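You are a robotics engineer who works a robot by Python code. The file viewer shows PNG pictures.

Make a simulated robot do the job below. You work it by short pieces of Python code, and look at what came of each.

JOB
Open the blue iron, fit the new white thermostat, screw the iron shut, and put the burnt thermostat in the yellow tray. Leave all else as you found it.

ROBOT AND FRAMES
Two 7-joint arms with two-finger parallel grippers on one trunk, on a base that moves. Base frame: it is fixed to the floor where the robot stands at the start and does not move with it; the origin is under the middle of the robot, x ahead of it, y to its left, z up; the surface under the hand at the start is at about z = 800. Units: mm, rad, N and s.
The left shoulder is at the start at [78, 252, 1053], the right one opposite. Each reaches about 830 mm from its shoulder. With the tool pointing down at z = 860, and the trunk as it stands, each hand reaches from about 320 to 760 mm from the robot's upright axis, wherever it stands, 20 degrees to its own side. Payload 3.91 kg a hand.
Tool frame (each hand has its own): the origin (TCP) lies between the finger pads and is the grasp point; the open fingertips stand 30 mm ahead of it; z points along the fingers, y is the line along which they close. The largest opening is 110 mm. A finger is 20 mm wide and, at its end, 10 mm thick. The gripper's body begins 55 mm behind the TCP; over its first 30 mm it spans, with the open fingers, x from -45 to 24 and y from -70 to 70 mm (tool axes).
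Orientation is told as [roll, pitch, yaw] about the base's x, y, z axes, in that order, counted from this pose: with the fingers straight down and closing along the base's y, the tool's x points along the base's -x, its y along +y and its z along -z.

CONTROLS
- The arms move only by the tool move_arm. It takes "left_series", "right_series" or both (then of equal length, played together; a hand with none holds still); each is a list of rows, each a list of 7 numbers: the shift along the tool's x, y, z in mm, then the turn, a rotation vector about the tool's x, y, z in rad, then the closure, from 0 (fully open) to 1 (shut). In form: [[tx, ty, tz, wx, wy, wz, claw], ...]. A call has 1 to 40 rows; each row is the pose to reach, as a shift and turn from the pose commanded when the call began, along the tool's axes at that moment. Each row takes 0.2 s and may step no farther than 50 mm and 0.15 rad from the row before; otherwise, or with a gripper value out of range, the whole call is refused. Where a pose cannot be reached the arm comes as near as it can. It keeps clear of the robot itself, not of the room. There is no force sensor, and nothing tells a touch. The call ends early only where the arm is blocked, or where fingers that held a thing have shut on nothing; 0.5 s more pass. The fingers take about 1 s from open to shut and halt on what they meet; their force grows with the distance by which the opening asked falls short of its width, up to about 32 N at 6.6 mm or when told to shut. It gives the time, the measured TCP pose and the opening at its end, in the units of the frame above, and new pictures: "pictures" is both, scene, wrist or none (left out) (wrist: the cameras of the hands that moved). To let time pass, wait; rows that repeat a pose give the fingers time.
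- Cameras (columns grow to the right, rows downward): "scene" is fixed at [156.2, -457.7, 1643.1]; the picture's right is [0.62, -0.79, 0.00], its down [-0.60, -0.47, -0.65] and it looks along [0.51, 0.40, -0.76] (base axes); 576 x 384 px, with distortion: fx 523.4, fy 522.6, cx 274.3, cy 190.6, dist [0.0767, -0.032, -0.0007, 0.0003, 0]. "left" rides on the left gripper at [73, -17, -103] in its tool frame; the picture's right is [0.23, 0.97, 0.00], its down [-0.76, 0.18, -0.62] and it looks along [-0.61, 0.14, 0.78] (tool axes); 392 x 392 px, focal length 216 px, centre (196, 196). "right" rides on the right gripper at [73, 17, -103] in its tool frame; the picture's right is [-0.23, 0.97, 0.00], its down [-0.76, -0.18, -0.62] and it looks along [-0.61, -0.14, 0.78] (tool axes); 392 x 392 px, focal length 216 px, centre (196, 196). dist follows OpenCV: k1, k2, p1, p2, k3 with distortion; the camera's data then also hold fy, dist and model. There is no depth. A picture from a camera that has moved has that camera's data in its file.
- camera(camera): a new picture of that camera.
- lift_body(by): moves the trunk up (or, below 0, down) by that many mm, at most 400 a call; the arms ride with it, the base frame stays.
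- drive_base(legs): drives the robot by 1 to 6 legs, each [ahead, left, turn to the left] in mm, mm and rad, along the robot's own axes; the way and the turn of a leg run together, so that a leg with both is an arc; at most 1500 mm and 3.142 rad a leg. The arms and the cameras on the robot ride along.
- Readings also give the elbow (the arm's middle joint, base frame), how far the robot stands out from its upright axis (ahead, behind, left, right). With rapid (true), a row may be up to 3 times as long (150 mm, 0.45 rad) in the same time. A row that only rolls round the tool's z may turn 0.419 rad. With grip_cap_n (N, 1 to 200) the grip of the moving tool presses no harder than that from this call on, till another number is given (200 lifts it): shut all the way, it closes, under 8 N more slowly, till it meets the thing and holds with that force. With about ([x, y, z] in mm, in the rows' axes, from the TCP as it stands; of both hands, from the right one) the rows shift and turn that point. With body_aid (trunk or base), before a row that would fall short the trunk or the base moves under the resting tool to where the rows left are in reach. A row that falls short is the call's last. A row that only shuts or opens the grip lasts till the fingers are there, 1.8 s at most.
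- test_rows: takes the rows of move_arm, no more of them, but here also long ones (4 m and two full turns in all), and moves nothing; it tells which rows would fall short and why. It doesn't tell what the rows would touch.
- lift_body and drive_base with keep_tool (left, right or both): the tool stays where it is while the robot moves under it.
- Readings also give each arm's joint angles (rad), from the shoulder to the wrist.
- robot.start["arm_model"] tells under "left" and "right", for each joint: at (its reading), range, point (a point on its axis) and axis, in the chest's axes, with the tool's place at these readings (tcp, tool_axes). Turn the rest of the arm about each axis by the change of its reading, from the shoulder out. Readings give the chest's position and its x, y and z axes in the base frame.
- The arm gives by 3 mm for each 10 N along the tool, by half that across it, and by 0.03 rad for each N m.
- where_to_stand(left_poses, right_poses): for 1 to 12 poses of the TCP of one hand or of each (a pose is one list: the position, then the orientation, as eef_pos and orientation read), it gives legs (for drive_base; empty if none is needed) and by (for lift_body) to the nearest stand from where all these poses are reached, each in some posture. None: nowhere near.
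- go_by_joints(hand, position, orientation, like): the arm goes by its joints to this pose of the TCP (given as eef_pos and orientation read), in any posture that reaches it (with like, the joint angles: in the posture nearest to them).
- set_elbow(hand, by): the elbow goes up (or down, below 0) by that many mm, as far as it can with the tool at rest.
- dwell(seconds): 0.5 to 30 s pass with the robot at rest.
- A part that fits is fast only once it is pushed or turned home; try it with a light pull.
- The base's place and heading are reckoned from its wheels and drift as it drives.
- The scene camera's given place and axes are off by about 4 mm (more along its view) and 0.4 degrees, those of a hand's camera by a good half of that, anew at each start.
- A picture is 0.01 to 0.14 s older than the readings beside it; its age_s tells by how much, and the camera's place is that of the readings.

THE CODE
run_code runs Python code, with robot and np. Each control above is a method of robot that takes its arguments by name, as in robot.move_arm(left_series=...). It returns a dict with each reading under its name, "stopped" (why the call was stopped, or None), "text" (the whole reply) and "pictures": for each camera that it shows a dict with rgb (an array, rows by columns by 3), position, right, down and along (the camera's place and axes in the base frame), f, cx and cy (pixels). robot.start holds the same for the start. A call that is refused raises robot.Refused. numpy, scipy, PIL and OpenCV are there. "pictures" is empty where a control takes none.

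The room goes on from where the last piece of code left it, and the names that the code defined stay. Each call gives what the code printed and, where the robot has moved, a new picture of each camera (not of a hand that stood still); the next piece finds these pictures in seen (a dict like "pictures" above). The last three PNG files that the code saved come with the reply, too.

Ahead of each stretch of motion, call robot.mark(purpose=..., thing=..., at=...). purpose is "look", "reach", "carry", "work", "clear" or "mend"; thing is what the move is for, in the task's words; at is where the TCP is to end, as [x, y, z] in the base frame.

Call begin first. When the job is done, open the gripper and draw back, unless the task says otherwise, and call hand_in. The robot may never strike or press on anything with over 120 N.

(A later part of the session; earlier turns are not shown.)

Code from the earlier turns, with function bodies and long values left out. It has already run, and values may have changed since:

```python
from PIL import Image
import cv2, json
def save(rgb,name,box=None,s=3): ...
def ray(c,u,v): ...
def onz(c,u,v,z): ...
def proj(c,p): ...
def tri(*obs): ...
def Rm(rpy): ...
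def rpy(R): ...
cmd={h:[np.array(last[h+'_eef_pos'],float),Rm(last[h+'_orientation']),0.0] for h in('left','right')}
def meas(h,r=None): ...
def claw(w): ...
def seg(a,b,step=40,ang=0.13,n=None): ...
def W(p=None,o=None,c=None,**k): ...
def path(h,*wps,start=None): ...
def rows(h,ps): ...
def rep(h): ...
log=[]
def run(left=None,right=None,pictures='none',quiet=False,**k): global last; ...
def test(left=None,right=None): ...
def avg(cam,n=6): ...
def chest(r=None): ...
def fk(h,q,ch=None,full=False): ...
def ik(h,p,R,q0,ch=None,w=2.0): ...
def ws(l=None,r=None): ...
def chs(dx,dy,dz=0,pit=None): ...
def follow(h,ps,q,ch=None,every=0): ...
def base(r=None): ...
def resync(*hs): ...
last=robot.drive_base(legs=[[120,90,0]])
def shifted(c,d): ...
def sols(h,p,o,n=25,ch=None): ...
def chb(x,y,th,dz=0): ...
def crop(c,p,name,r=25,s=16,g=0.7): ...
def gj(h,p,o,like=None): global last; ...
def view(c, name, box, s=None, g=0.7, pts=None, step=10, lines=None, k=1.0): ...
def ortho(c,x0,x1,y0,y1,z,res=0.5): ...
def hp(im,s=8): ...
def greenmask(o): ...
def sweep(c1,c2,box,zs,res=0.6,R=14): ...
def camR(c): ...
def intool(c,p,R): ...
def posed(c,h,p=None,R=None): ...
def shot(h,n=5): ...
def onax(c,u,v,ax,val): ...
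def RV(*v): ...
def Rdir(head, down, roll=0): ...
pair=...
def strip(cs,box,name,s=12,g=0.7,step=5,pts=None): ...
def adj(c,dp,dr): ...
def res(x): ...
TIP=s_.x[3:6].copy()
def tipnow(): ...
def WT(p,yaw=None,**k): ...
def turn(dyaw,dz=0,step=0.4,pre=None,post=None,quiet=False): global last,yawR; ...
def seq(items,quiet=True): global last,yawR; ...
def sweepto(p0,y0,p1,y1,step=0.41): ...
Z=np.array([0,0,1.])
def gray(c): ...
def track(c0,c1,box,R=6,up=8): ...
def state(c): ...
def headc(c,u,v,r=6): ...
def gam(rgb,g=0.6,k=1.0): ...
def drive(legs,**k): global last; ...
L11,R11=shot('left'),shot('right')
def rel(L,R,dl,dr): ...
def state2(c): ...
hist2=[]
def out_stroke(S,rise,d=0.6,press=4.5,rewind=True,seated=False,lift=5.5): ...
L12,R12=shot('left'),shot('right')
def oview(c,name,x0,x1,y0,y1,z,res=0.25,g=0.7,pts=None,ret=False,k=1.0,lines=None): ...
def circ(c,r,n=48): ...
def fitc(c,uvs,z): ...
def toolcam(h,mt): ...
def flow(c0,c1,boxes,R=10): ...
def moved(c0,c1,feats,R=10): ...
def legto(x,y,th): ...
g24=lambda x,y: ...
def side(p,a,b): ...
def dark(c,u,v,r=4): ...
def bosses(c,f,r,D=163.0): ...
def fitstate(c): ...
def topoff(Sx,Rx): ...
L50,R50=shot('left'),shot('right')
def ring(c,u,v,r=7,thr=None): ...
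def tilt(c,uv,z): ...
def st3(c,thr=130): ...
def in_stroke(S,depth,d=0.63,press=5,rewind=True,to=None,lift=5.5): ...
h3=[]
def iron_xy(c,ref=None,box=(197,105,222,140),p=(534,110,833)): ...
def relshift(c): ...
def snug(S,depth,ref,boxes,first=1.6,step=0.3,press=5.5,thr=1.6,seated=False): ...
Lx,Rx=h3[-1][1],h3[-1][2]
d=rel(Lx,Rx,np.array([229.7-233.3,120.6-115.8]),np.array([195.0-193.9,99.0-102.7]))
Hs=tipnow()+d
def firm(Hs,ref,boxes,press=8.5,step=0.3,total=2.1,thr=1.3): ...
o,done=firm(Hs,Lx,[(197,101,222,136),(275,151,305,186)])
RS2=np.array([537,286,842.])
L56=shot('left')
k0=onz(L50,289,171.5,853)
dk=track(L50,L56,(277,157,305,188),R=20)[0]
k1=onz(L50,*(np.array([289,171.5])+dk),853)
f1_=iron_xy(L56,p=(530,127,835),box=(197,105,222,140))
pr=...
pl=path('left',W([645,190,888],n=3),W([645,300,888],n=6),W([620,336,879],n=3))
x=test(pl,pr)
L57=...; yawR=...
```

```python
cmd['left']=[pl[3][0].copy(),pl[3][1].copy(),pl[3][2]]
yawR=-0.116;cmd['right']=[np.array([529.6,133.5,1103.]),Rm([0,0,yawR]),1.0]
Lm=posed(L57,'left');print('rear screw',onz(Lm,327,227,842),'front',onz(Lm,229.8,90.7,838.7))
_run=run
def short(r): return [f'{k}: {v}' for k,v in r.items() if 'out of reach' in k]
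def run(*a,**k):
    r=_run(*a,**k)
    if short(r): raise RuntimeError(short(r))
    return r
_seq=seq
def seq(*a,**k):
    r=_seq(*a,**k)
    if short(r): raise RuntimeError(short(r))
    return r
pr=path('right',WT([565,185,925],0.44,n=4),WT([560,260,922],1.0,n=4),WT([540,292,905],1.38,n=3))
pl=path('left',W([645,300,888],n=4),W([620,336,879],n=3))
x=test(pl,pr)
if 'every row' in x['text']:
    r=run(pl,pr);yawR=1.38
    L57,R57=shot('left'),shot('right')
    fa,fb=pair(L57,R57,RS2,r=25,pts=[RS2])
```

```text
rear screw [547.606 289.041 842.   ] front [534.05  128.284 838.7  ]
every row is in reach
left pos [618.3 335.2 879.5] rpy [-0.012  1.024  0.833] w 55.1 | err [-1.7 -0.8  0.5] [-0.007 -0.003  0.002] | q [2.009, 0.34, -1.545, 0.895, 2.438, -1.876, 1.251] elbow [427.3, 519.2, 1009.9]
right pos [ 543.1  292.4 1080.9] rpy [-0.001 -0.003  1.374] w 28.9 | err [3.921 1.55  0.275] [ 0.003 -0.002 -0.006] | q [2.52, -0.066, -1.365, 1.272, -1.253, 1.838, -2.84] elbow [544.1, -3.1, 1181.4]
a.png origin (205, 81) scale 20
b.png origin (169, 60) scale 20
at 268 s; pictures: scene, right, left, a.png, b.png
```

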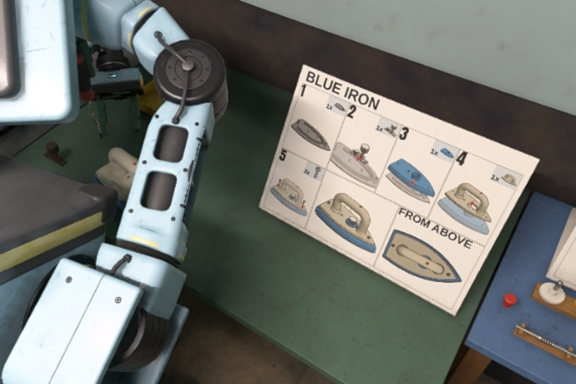

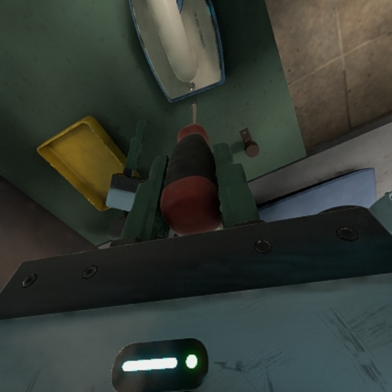

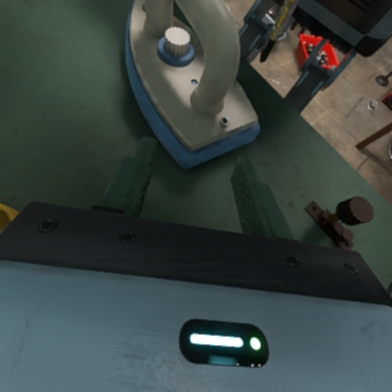

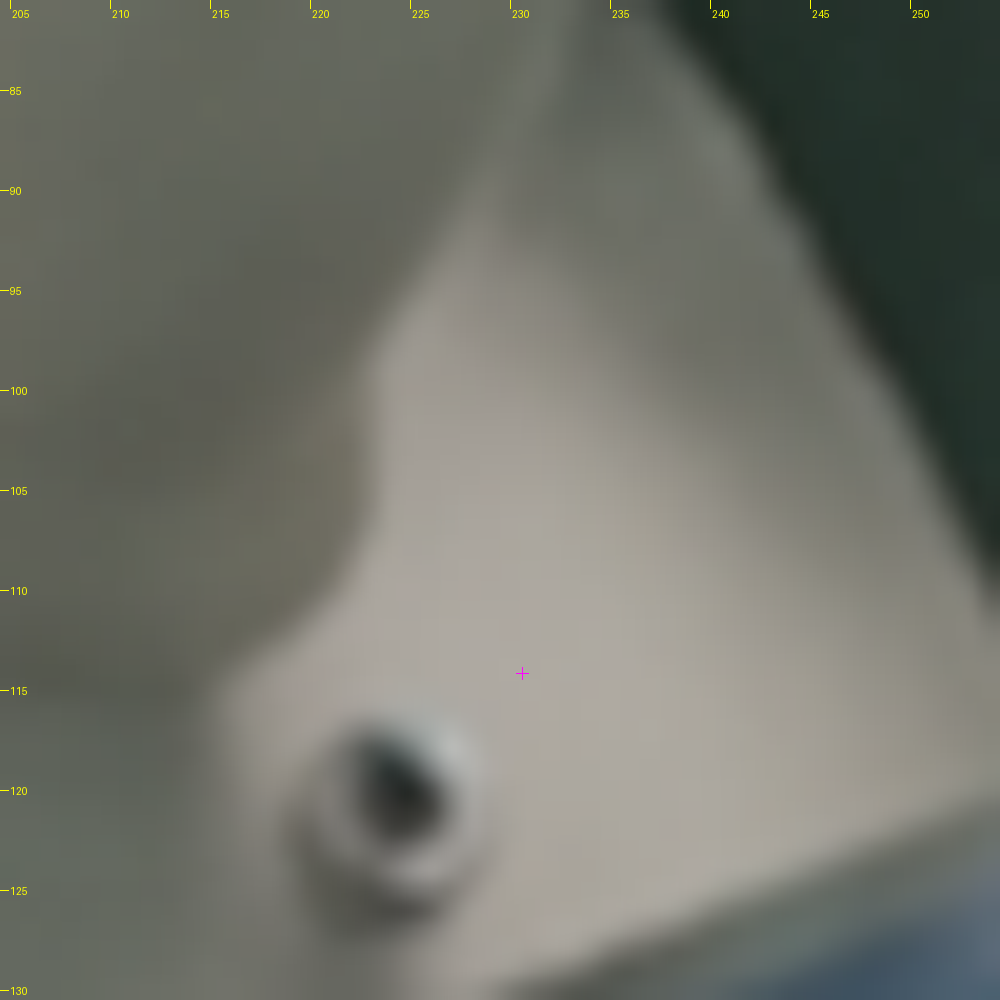

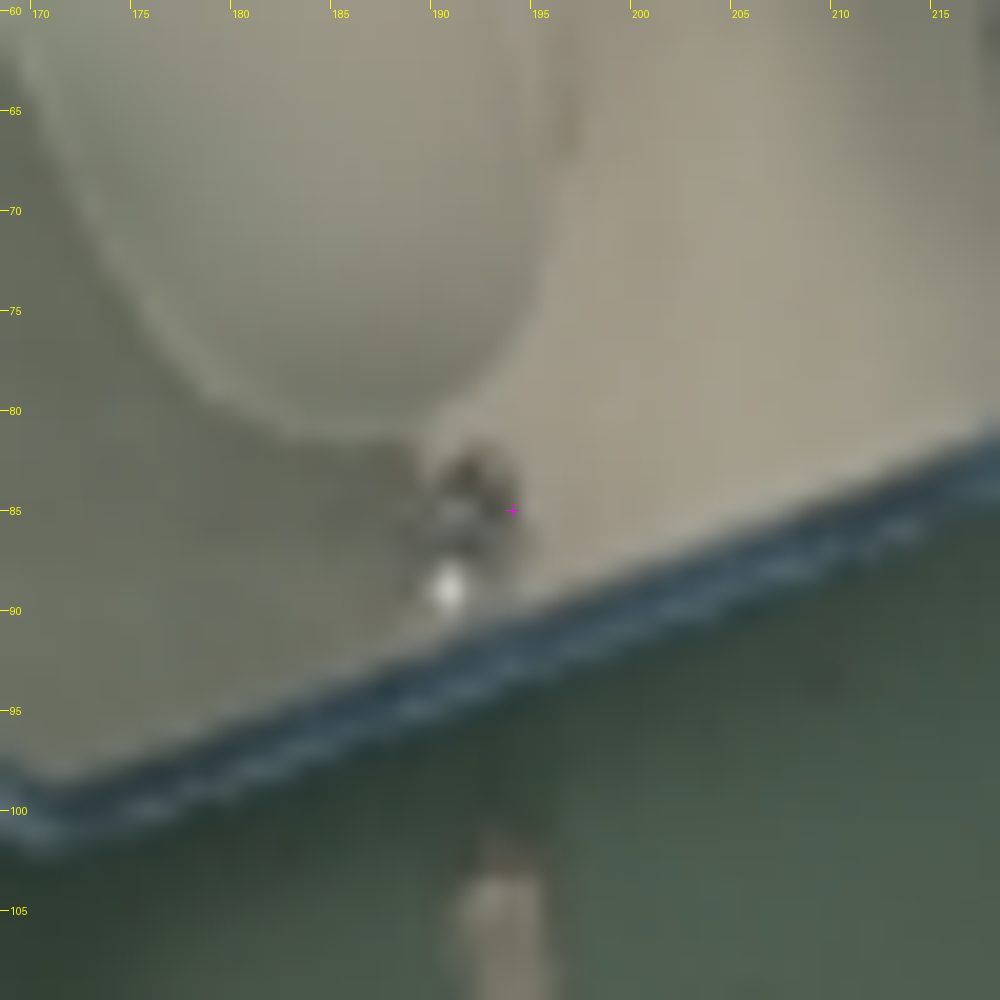

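```python
RS2=onz(R57,191.5,87.3,841.5);print(RS2,onz(R57,192,83.6,834.5),onz(L57,224.7,120.3,842.5))
r=run(right=path('right',WT(RS2+[0,1,35],n=1),WT(RS2+Z*9,n=2)))
L58,R58=shot('left'),shot('right')
fa=view(L58,'a.png',(200,90,250,140),step=5);fb=view(R58,'b.png',(169,77,219,127),step=5,pts=[RS2,tipnow()])
Lq=posed(L12,'left',L12['tp'],L12['tR'])
def oiron(c,cen,ang,z,w=28,res=0.08,k=1):
    a=np.arange(-w,w,res);U,V=np.meshgrid(-a,-a);Rz=RV(0,0,ang)
    Pp=(np.c_[V.ravel(),U.ravel(),0*U.ravel()]@Rz.T)+[cen[0],cen[1],z];uv=proj(c,Pp).astype(np.float32)
    return gam(cv2.remap(np.asarray(c['rgb'],np.float32),uv[:,0].reshape(U.shape),uv[:,1].reshape(U.shape),cv2.INTER_CUBIC),0.7,k).astype(np.uint8)
Image.fromarray(np.hstack([oiron(Lq,(519,278),0.083,835.4,48,.13),oiron(L58,(545,276),-0.08,835.4,48,.13)])).save('c.png')
```

```text
[541.699 287.277 841.5  ] [539.673 284.407 834.5  ] [546.689 289.107 842.5  ]
right pos [ 545.1  288.4 1025.8] rpy [ 0.    -0.002  1.373] w 28.9 | err [ 4.221  2.273 -0.325] [ 0.002 -0.    -0.007] | q [2.442, -0.021, -1.431, 1.398, -1.297, 1.745, -2.793] elbow [558.3, -14.0, 1156.2]
a.png origin (200, 90) scale 20
b.png origin (169, 77) scale 20
at 269 s; pictures: scene, right, a.png, b.png, c.png
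```

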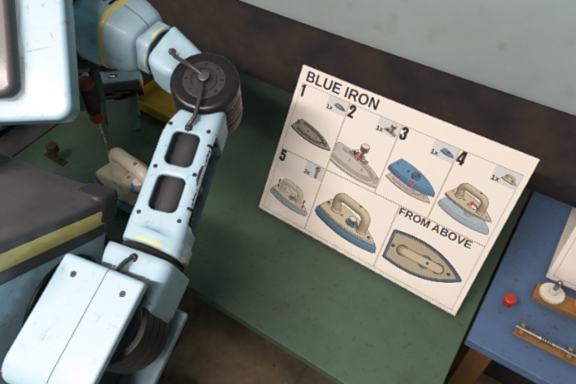

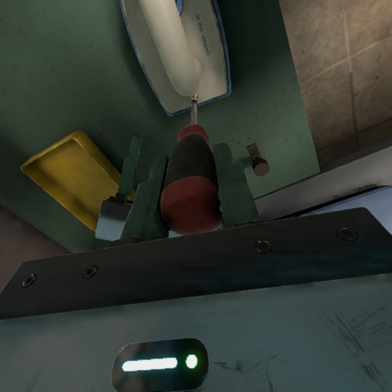

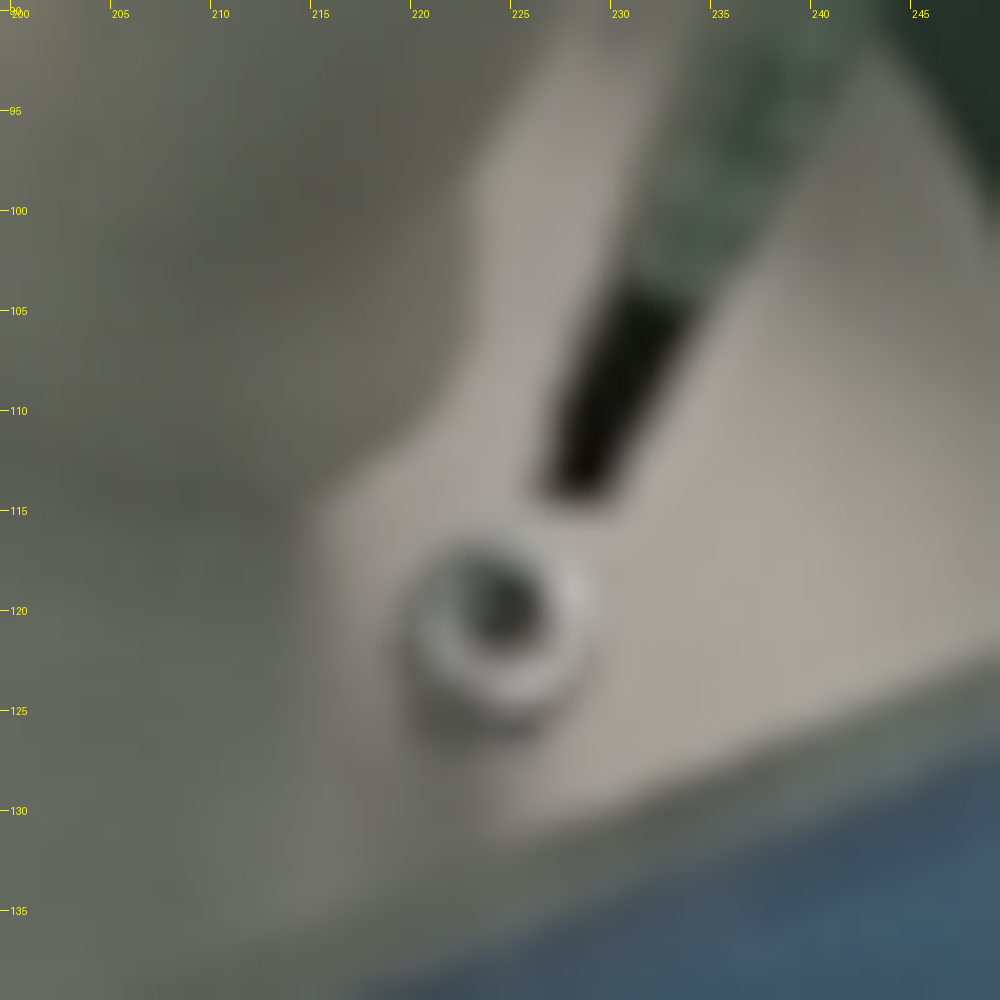

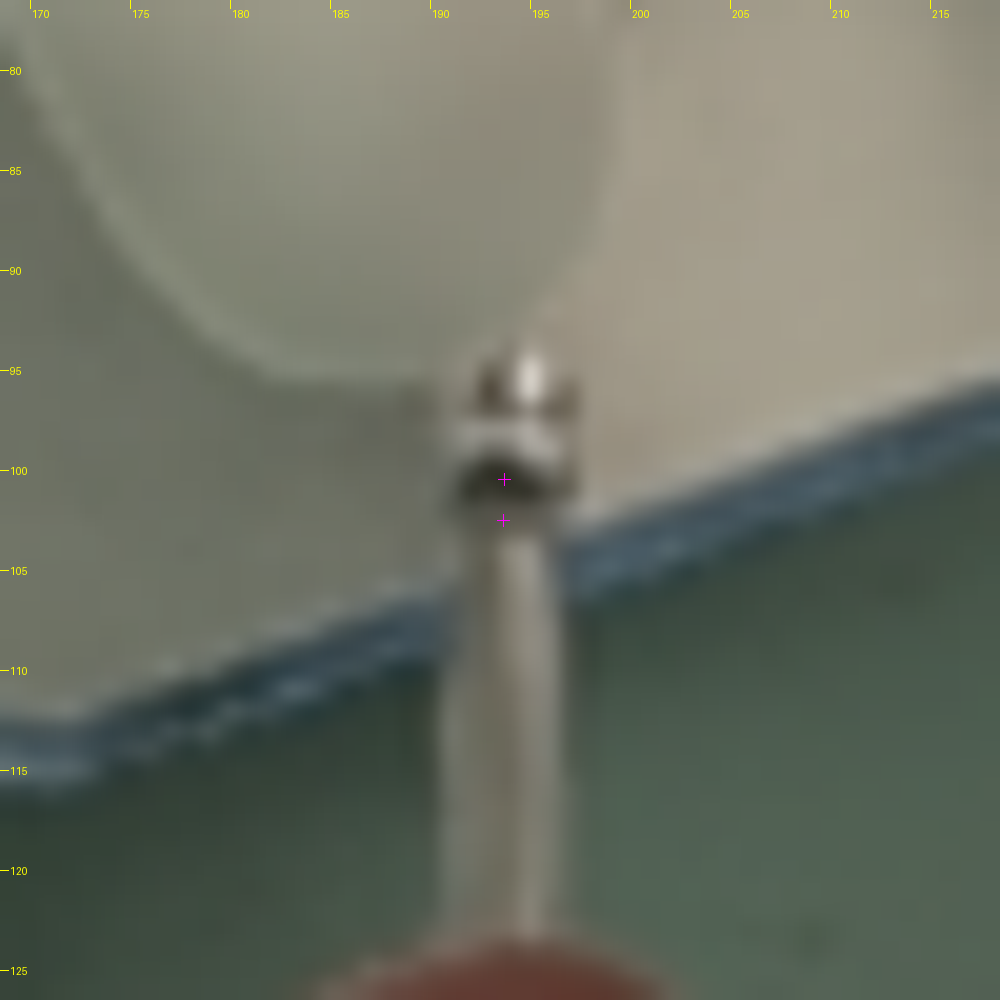

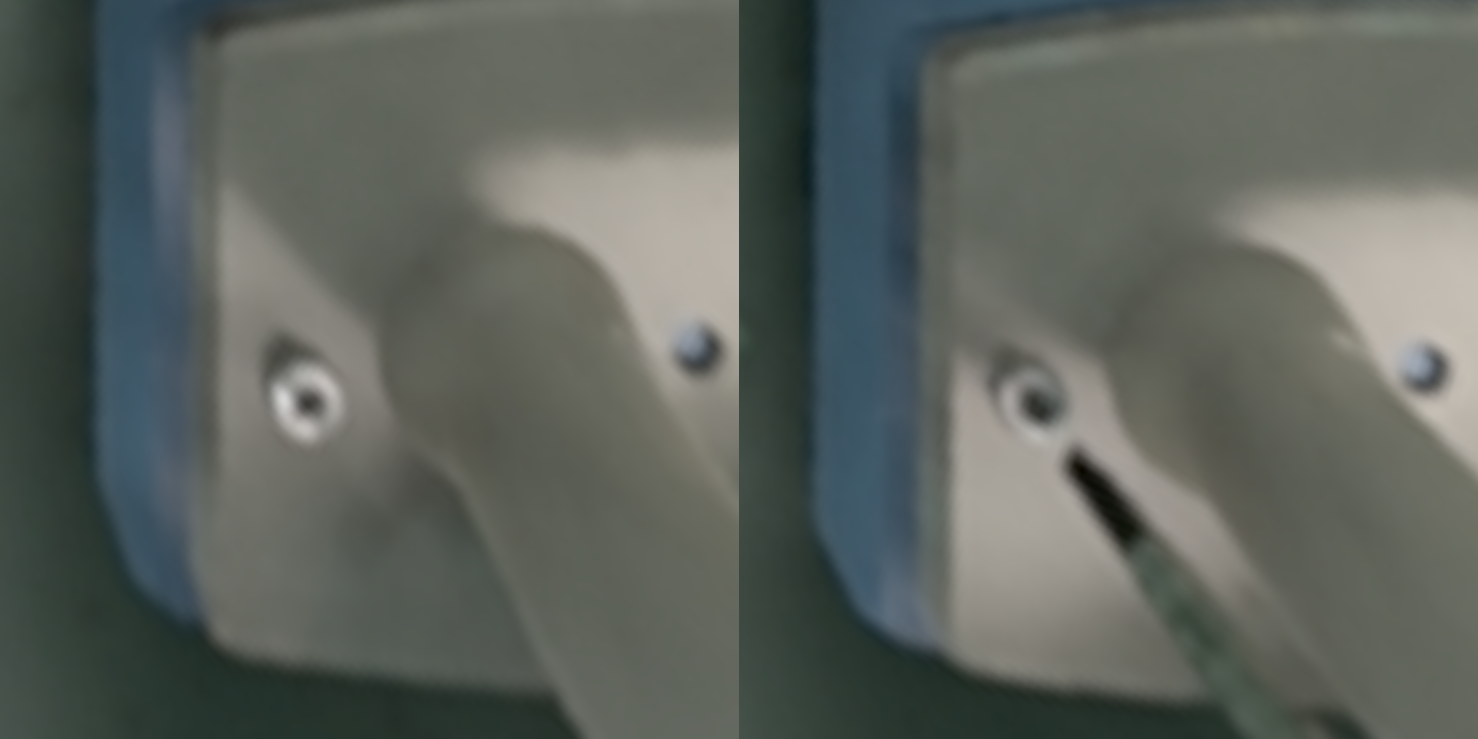

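```python
d=rel(L58,R58,np.array([224.8-228.0,120.3-114.8]),np.array([193.8-193.9,100.5-102.7]))
Hd=tipnow()+d;print(Hd)
RS3=Hd+[-1.5,-1.0,-1.0]
robot.mark(purpose='work',thing='rear screw of the blue iron',at=(RS3+Z*172).tolist())
r=run(right=path('right',WT(Hd+Z*2.5,n=2),WT(Hd-Z*1.3,n=2)))
L59,R59=shot('left'),shot('right')
fa=strip([L58,L59],(205,98,245,138),'a.png',s=16)
fb=strip([R58,R59],(178,82,212,118),'b.png',s=14)
```

```text
rel [-0.071 -0.498 -7.795] [-0.018 -0.006  0.023  0.011]
[541.628 286.779 842.705]
right pos [ 544.5  288.  1018.2] rpy [-0.001 -0.004  1.373] w 28.9 | err [3.693 2.37  1.17 ] [ 0.004 -0.002 -0.007] | q [2.428, -0.016, -1.438, 1.417, -1.309, 1.733, -2.784] elbow [566.2, -15.7, 1152.6]
a.png origin (205, 98) scale 16 panel 640
b.png origin (178, 82) scale 14 panel 476
at 270 s; pictures: scene, right, a.png, b.png
```

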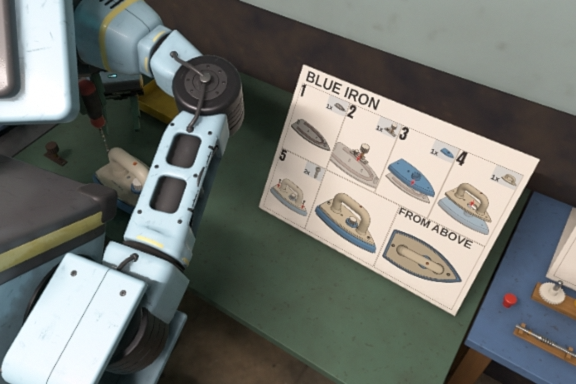

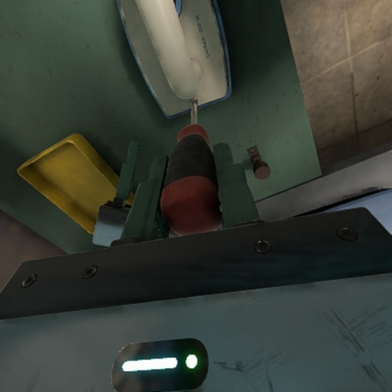

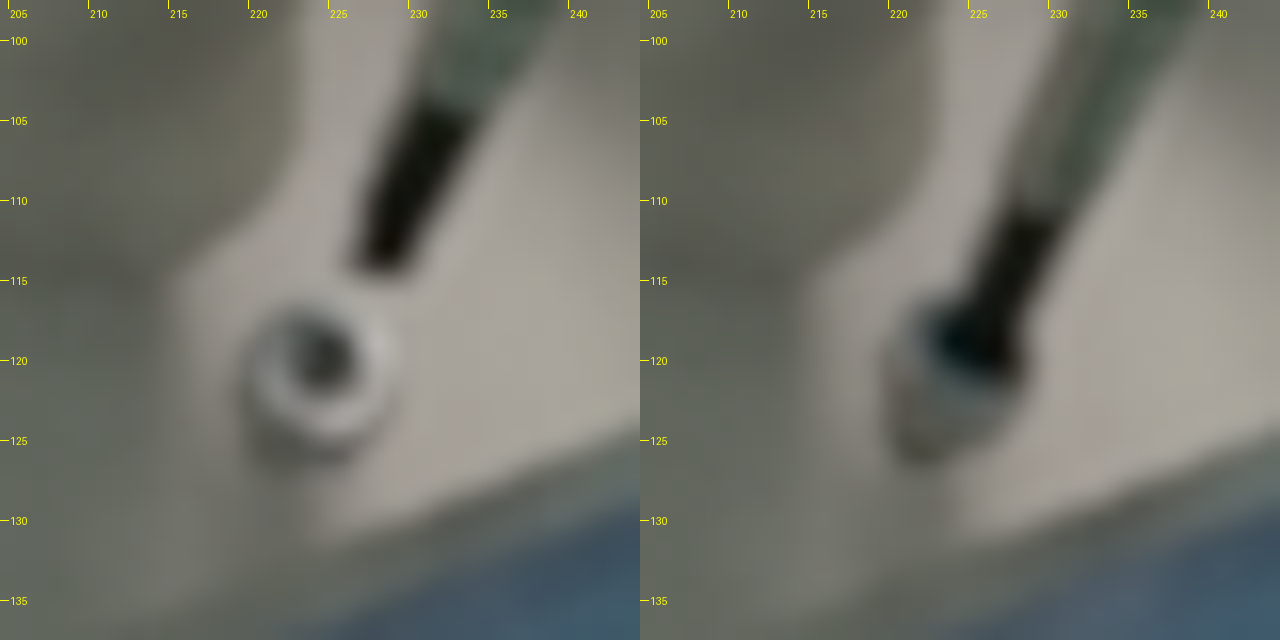

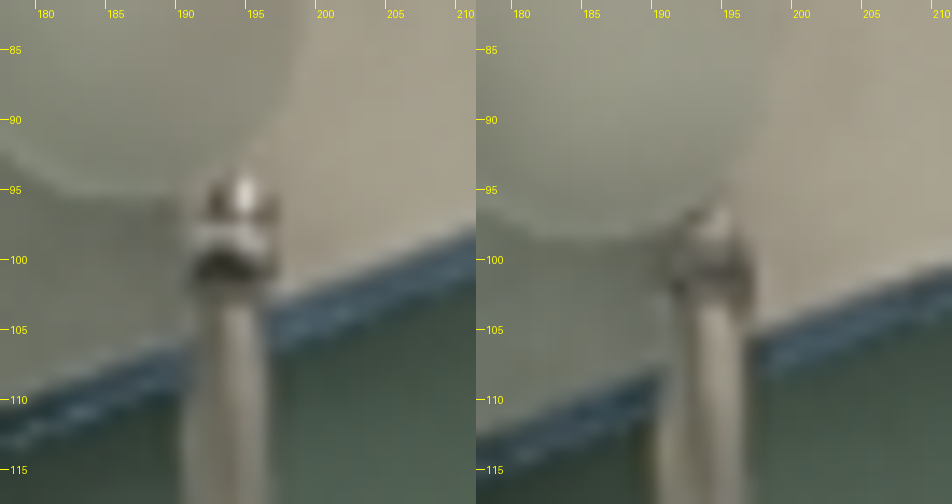

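```python
RS3=Hd+[-0.7,-0.2,-1.0]
seq([(RS3-Z*1.5,yawR),(RS3-Z*3.3,yawR)]+sweepto(RS3-Z*3.3,yawR,RS3-Z*4.2,-0.25))
L60,R60=shot('left'),shot('right')
bx2=[(232,100,264,145),(158,22,196,68)]
def st4(c): print('near',track(L58,c,bx2[0]),'knob',track(L58,c,(163,24,192,48),R=12),'collar',track(L58,c,(155,50,197,68),R=12))
st4(L60)
fa=strip([L58,L59,L60],(205,98,245,138),'a.png',s=13)
fb=strip([R59,R60],(178,82,212,118),'b.png',s=14)
```

```text
yaw -0.25 tip [540.928 286.579 837.505] err [3.071 1.333 4.47 ] [ 0.003 -0.005 -0.008] q7 -1.19 w 28.9 t 271.3
near (array([-0.125,  0.5  ]), 0.99) knob (array([-0.25,  0.5 ]), 1.0) collar (array([-0.25 ,  0.375]), 0.99)
a.png origin (205, 98) scale 13 panel 520
b.png origin (178, 82) scale 14 panel 476
at 271 s; pictures: scene, right, a.png, b.png
```

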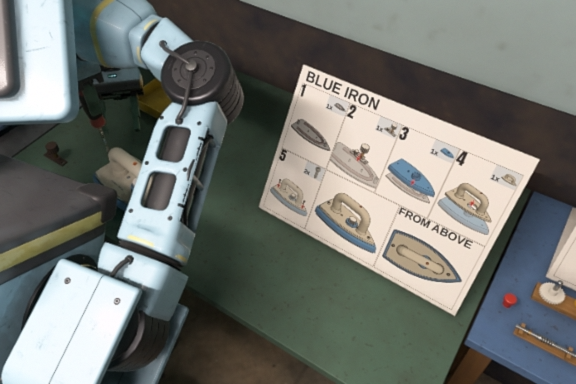

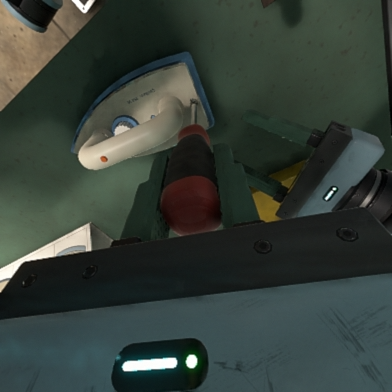

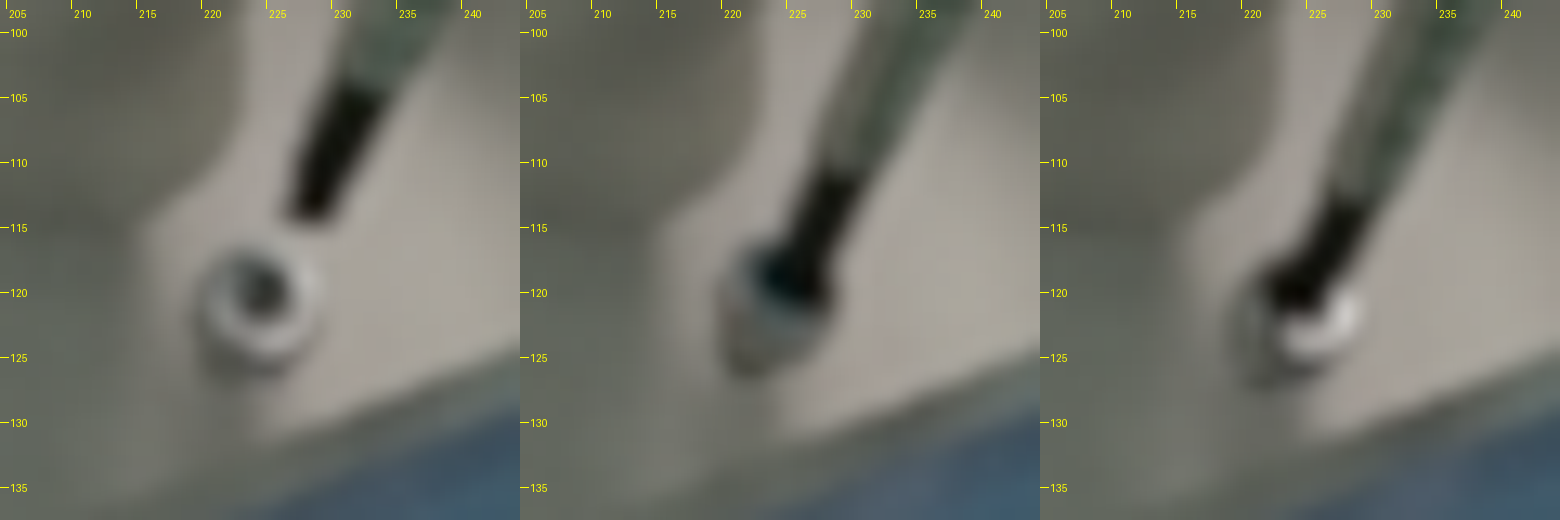

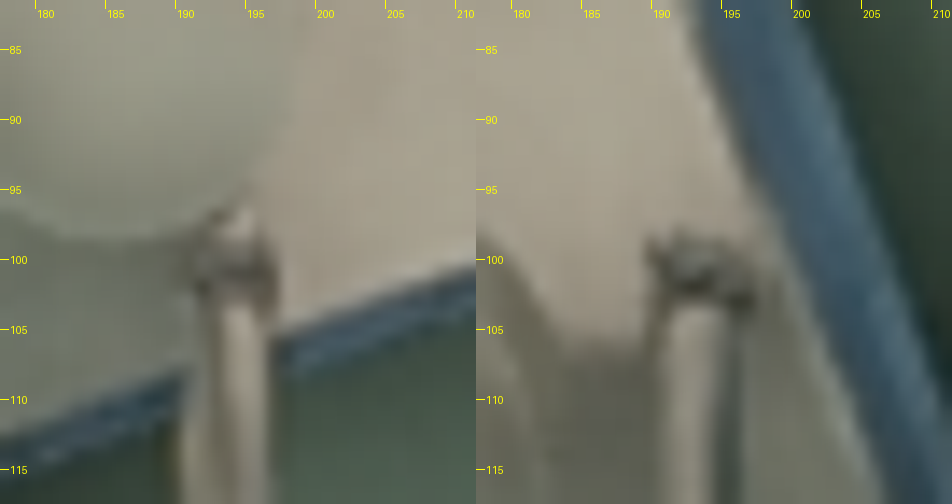

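```python
RS3+=[-0.7,-1.3,0]
seq(sweepto(tipnow()+Z*0.5,yawR,RS3-Z*3.8,-1.85))
L61,R61=shot('left'),shot('right')
st4(L61)
fa=strip([L59,L60,L61],(205,98,245,138),'a.png',s=13)
fb=strip([R60,R61],(178,82,212,118),'b.png',s=14)
```

```text
yaw -1.85 tip [540.228 285.279 837.905] err [4.653 2.248 0.77 ] [ 0.004 -0.001 -0.006] q7 0.333 w 28.9 t 272.5
near (array([-0.375,  0.25 ]), 0.99) knob (array([-0.5  ,  0.125]), 1.0) collar (array([-0.375,  0.25 ]), 0.99)
a.png origin (205, 98) scale 13 panel 520
b.png origin (178, 82) scale 14 panel 476
at 273 s; pictures: scene, right, a.png, b.png
```

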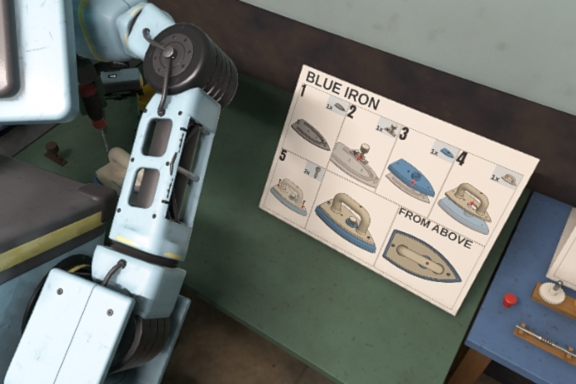

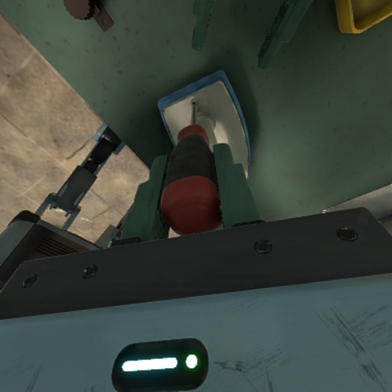

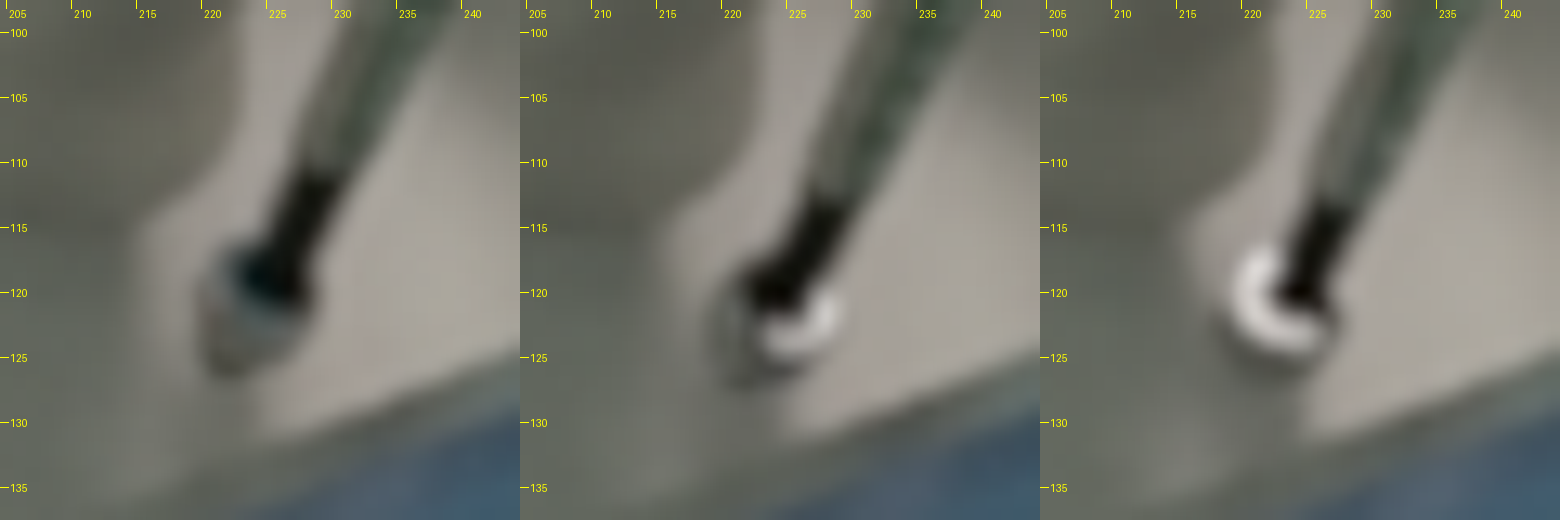

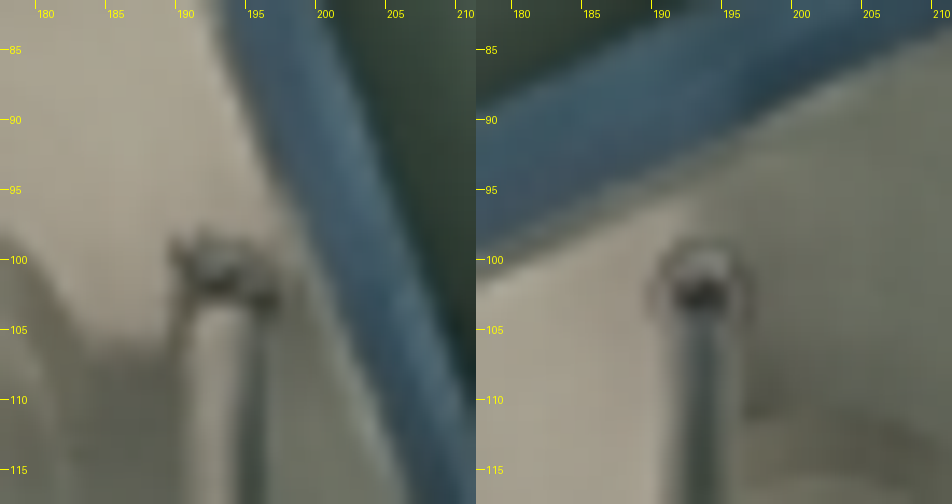

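```python
YA,YB=-4.22,1.38
seq(sweepto(tipnow()-Z*1.5,yawR,RS3+[-0.3,0.3,-6.0],YA))
Le2=shot('left',3)
u=RS3+Z*5
seq([(u,YA)]+sweepto(u,YA,u,YB))
L62,R62=shot('left'),shot('right')
st4(Le2);st4(L62)
fa=strip([L61,Le2,L62],(205,98,245,138),'a.png',s=13)
fb=strip([R61,R62],(178,82,212,118),'b.png',s=14)
```

```text
yaw -4.22 tip [539.928 285.579 835.705] err [3.483 1.53  3.17 ] [ 0.011 -0.004 -0.006] q7 2.534 w 28.9 t 274.3
yaw 1.38 tip [540.228 285.279 846.705] err [3.493 1.17  2.37 ] [-0.    -0.002 -0.003] q7 -2.768 w 28.9 t 277.9
near (array([-0.5  ,  0.125]), 0.99) knob (array([-0.375, -0.125]), 1.0) collar (array([-0.25,  0.  ]), 0.99)
near (array([-0.5  , -0.875]), 0.98) knob (array([-0.125, -0.5  ]), 1.0) collar (array([-0.125, -0.375]), 0.99)
a.png origin (205, 98) scale 13 panel 520
b.png origin (178, 82) scale 14 panel 476
at 278 s; pictures: scene, right, a.png, b.png
```

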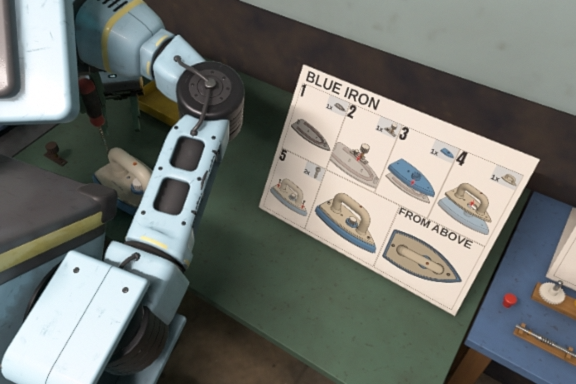

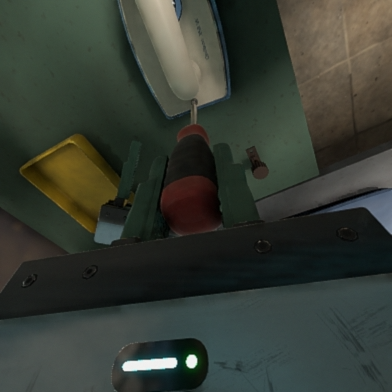

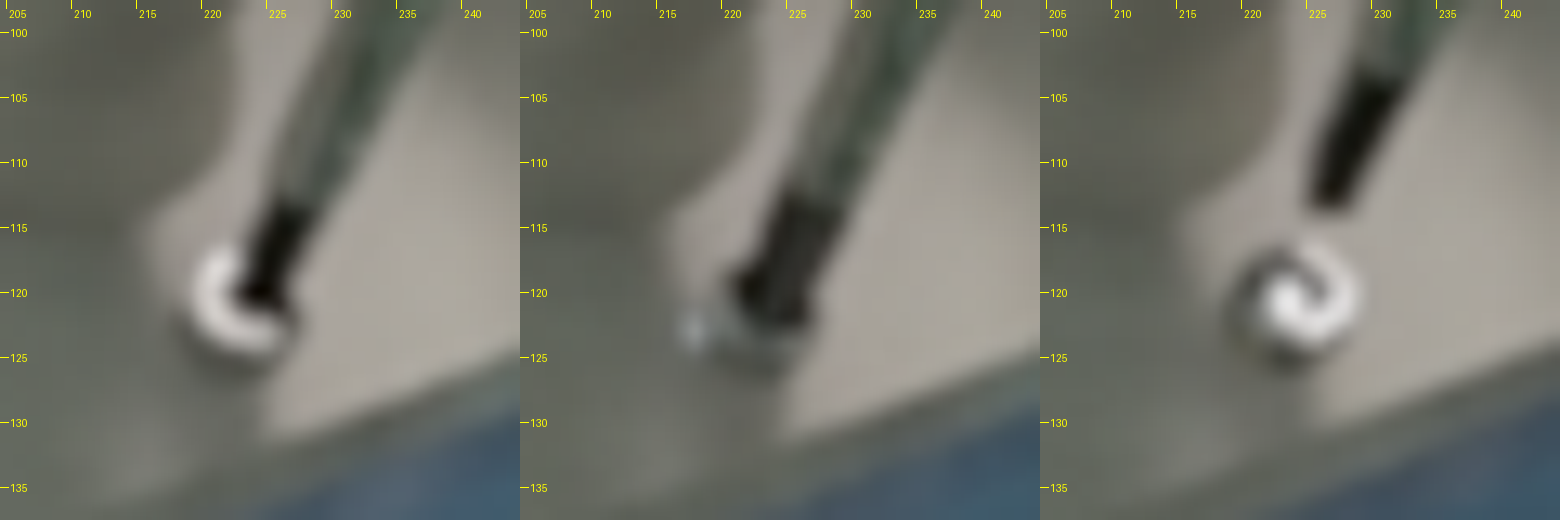

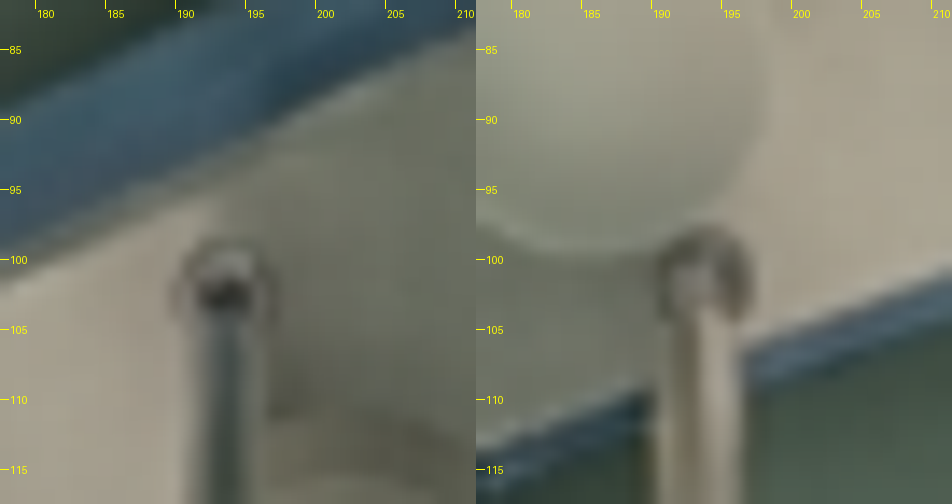

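```python
d=rel(L62,R62,np.array([224.3-226.6,120.2-114.0]),np.array([193.9-193.9,101.5-102.7]));print(tipnow()+d)
OB=np.array([d[0],d[1],0]);OA=np.array([-0.3,0.6,0])
def iron2(c): return iron_xy(c,L58,bx2[0],(535,292,833))
I0=iron2(L62);depth=1.6;h4=[((Le2,None),L62,R62)]
for i in range(4):
    S=RS3+iron2(h4[-1][1])-I0
    c=in_stroke(S,depth,d=0.55,press=5.3);depth+=0.55;h4.append((c,shot('left'),shot('right')))
    st4(h4[-1][1])
    a=track(Le2,c[0],(221,106,234,124),R=4)[0]-track(Le2,c[0],bx2[0],R=4)[0];print('bit sank',a)
    if np.linalg.norm(track(L62,h4[-1][1],(163,24,192,48),R=12)[0])>4 or (i>=1 and a[1]<0.3): break
fa=strip([h[0][0] for h in h4],(208,100,240,136),'a.png',s=10)
fb=strip([h[1] for h in h4],(208,100,240,136),'b.png',s=10)
fc=strip([h[2] for h in h4],(180,86,208,116),'c.png',s=11)
```

```text
rel [ 0.156  0.681 -7.466] [-0.117 -0.036  0.146  0.072]
[540.383 285.96  839.239]
yaw -4.22 tip [539.928 285.879 834.255] err [3.483 0.83  3.72 ] [ 0.008 -0.002 -0.005] q7 2.601 w 28.9 t 281.5
yaw 1.38 tip [540.383 285.96  845.055] err [4.037 0.189 0.72 ] [-0.003 -0.003 -0.01 ] q7 -2.766 w 28.9 t 285.7
near (array([-0.375, -0.875]), 0.97) knob (array([-0.125, -0.5  ]), 1.0) collar (array([-0.125, -0.375]), 0.99)
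bit sank [0.   0.25]
yaw -4.22 tip [539.813 285.936 833.705] err [3.797 2.674 4.27 ] [ 0.004  0.001 -0.008] q7 2.571 w 28.9 t 289.4
yaw 1.38 tip [540.269 286.017 844.505] err [3.752 0.833 1.57 ] [ 0.003 -0.001 -0.011] q7 -2.765 w 28.9 t 293.0
near (array([-0.625, -1.   ]), 0.98) knob (array([-0.375, -0.75 ]), 1.0) collar (array([-0.375, -0.625]), 0.99)
bit sank [ 0.875 -1.75 ]
a.png origin (208, 100) scale 10 panel 320
b.png origin (208, 100) scale 10 panel 320
c.png origin (180, 86) scale 11 panel 308
at 293 s; pictures: scene, a.png, b.png, c.png
```

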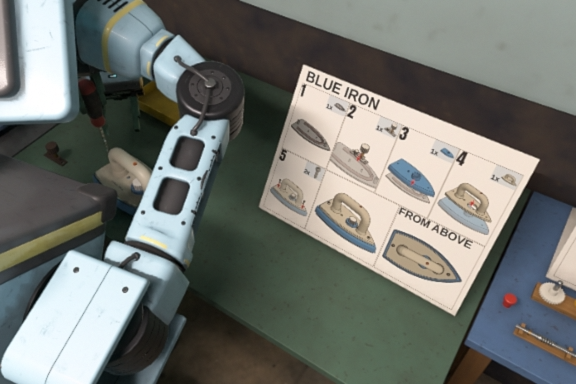

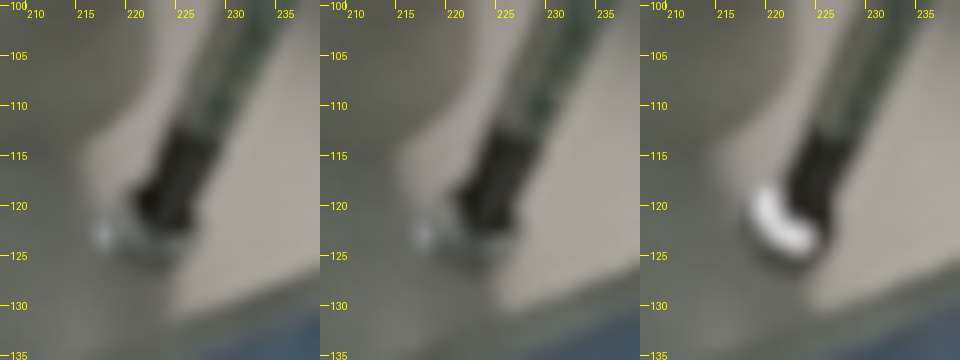

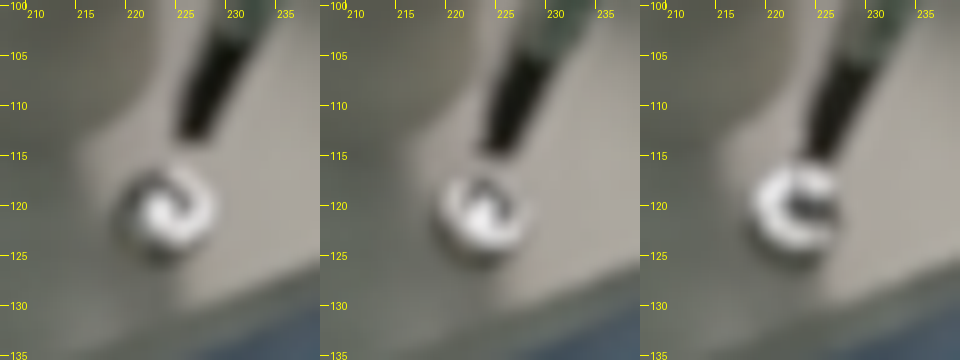

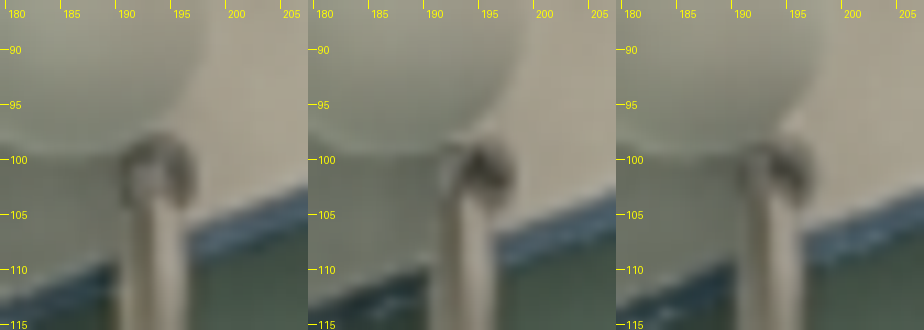

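```python
print('per mm z',proj(L58,np.array([545,289,841.]))-proj(L58,np.array([545,289,842.])),'x',proj(L58,np.array([546,289,842.]))-proj(L58,np.array([545,289,842.])),'y',proj(L58,np.array([545,290,842.]))-proj(L58,np.array([545,289,842.])))
def ironshift(c,ref=L58): return np.mean([track(ref,c,b,R=4,up=16)[0] for b in[(238,105,266,146),(172,142,205,174),(188,76,201,89)]],0)
for c in [L61]+[h[0][0] for h in h4]:
    a,q=track(Le2,c,(222,108,233,117),R=3,up=16);print(a,q,ironshift(c),a-ironshift(c)+ironshift(Le2))
def aligned(c):
    d=ironshift(c);c=dict(c);c['rgb']=cv2.warpAffine(np.asarray(c['rgb'],np.float32),np.float32([[1,0,-d[0]],[0,1,-d[1]]]),(392,392),flags=cv2.INTER_CUBIC);return c
fb=strip([aligned(c) for c in [L58]+[h[1] for h in h4]],(212,108,236,132),'b.png',s=16,pts=[(225.5,119.3),(224.1,122.0)])
Lq0=posed(L11,'left',L11['tp'],L11['tR'])
Image.fromarray(np.hstack([oiron(Lq0,(518,278),0.083,835.4,48,.18),oiron(Lq,(519,278),0.083,835.4,48,.18),oiron(h4[-1][1],(542,276),-0.08,835.4,48,.18)])).save('c.png')
```

```text
per mm z [-0.356  0.717] x [-0.845  0.41 ] y [0.649 0.838]
[ 0.375 -0.188] 0.95 [-0.458  0.396] [ 0.333 -0.437]
[0. 0.] 1.0 [-0.5    0.146] [0. 0.]
[-0.062  0.125] 1.0 [-0.312 -0.104] [-0.25   0.375]
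[-0.375  0.312] 0.99 [-0.375 -0.375] [-0.5    0.833]
b.png origin (212, 108) scale 16 panel 384
at 293 s; pictures: b.png, c.png
```

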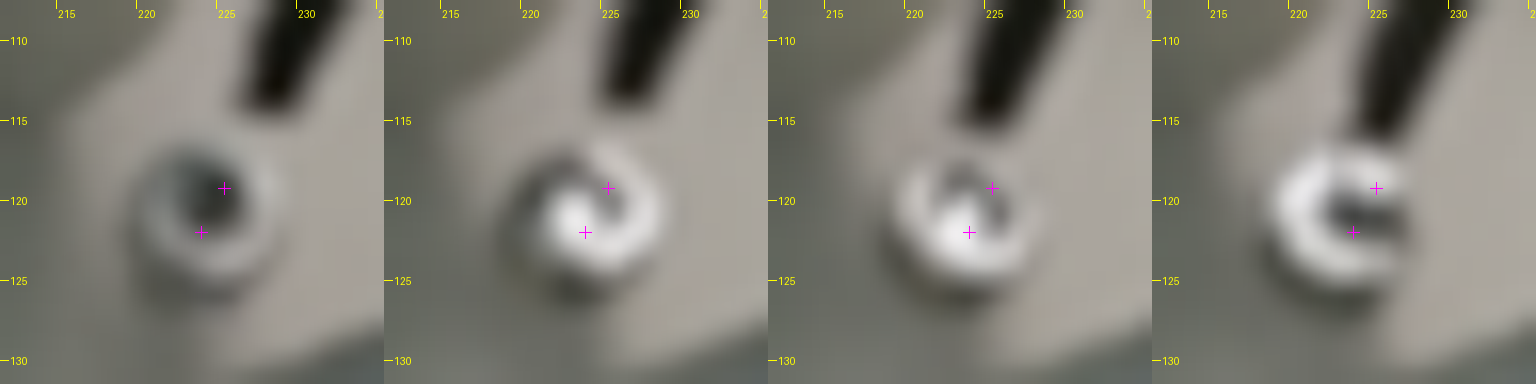

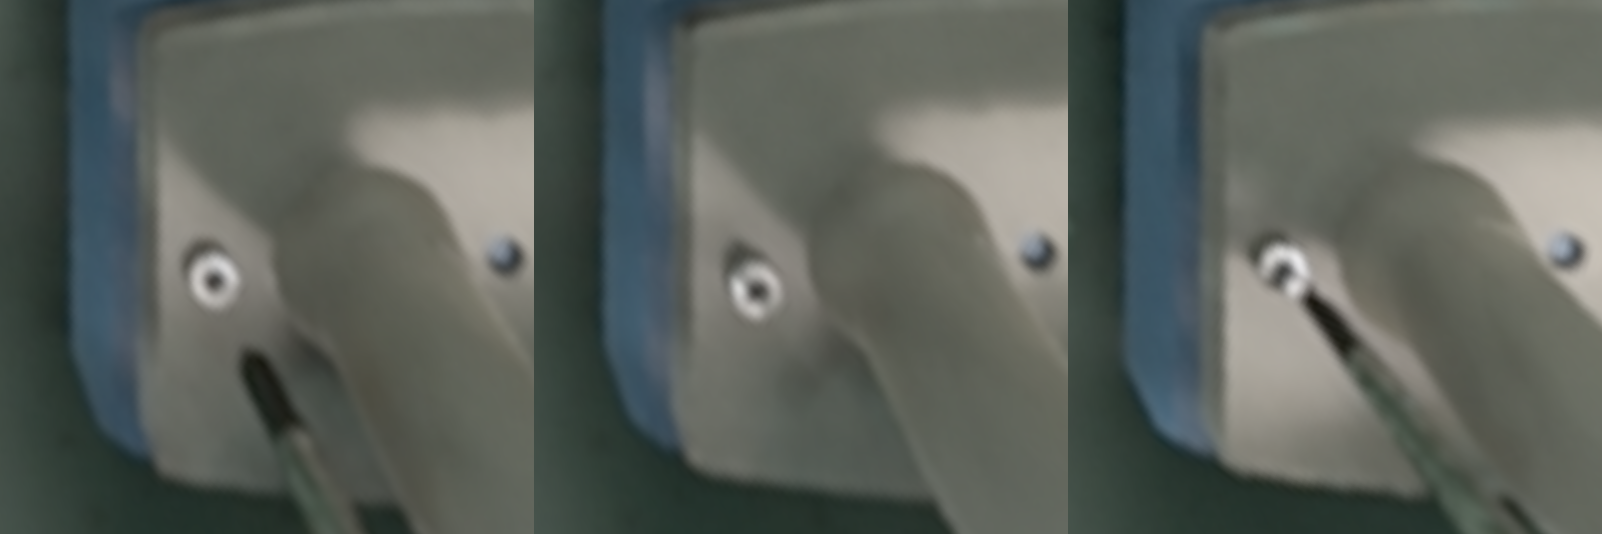

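```python
def rp(c): return posed(c,c['h'],c['tp'],c['tR'])
A=rp(hist2[0][0][1]);B=rp(h4[-1][2]);C=rp(R61)
ims=[oiron(A,A['tp']+A['tR']@TIP,0.075,835,50,.19),oiron(B,B['tp']+B['tR']@TIP,-0.08,835,50,.19),oiron(C,C['tp']+C['tR']@TIP,-0.08,835,50,.19)]
Image.fromarray(np.hstack(ims)).save('a.png')
f1=view(h4[-1][1],'b.png',(148,16,206,74),step=5)
```

```text
b.png origin (148, 16) scale 17
at 293 s; pictures: a.png, b.png
```

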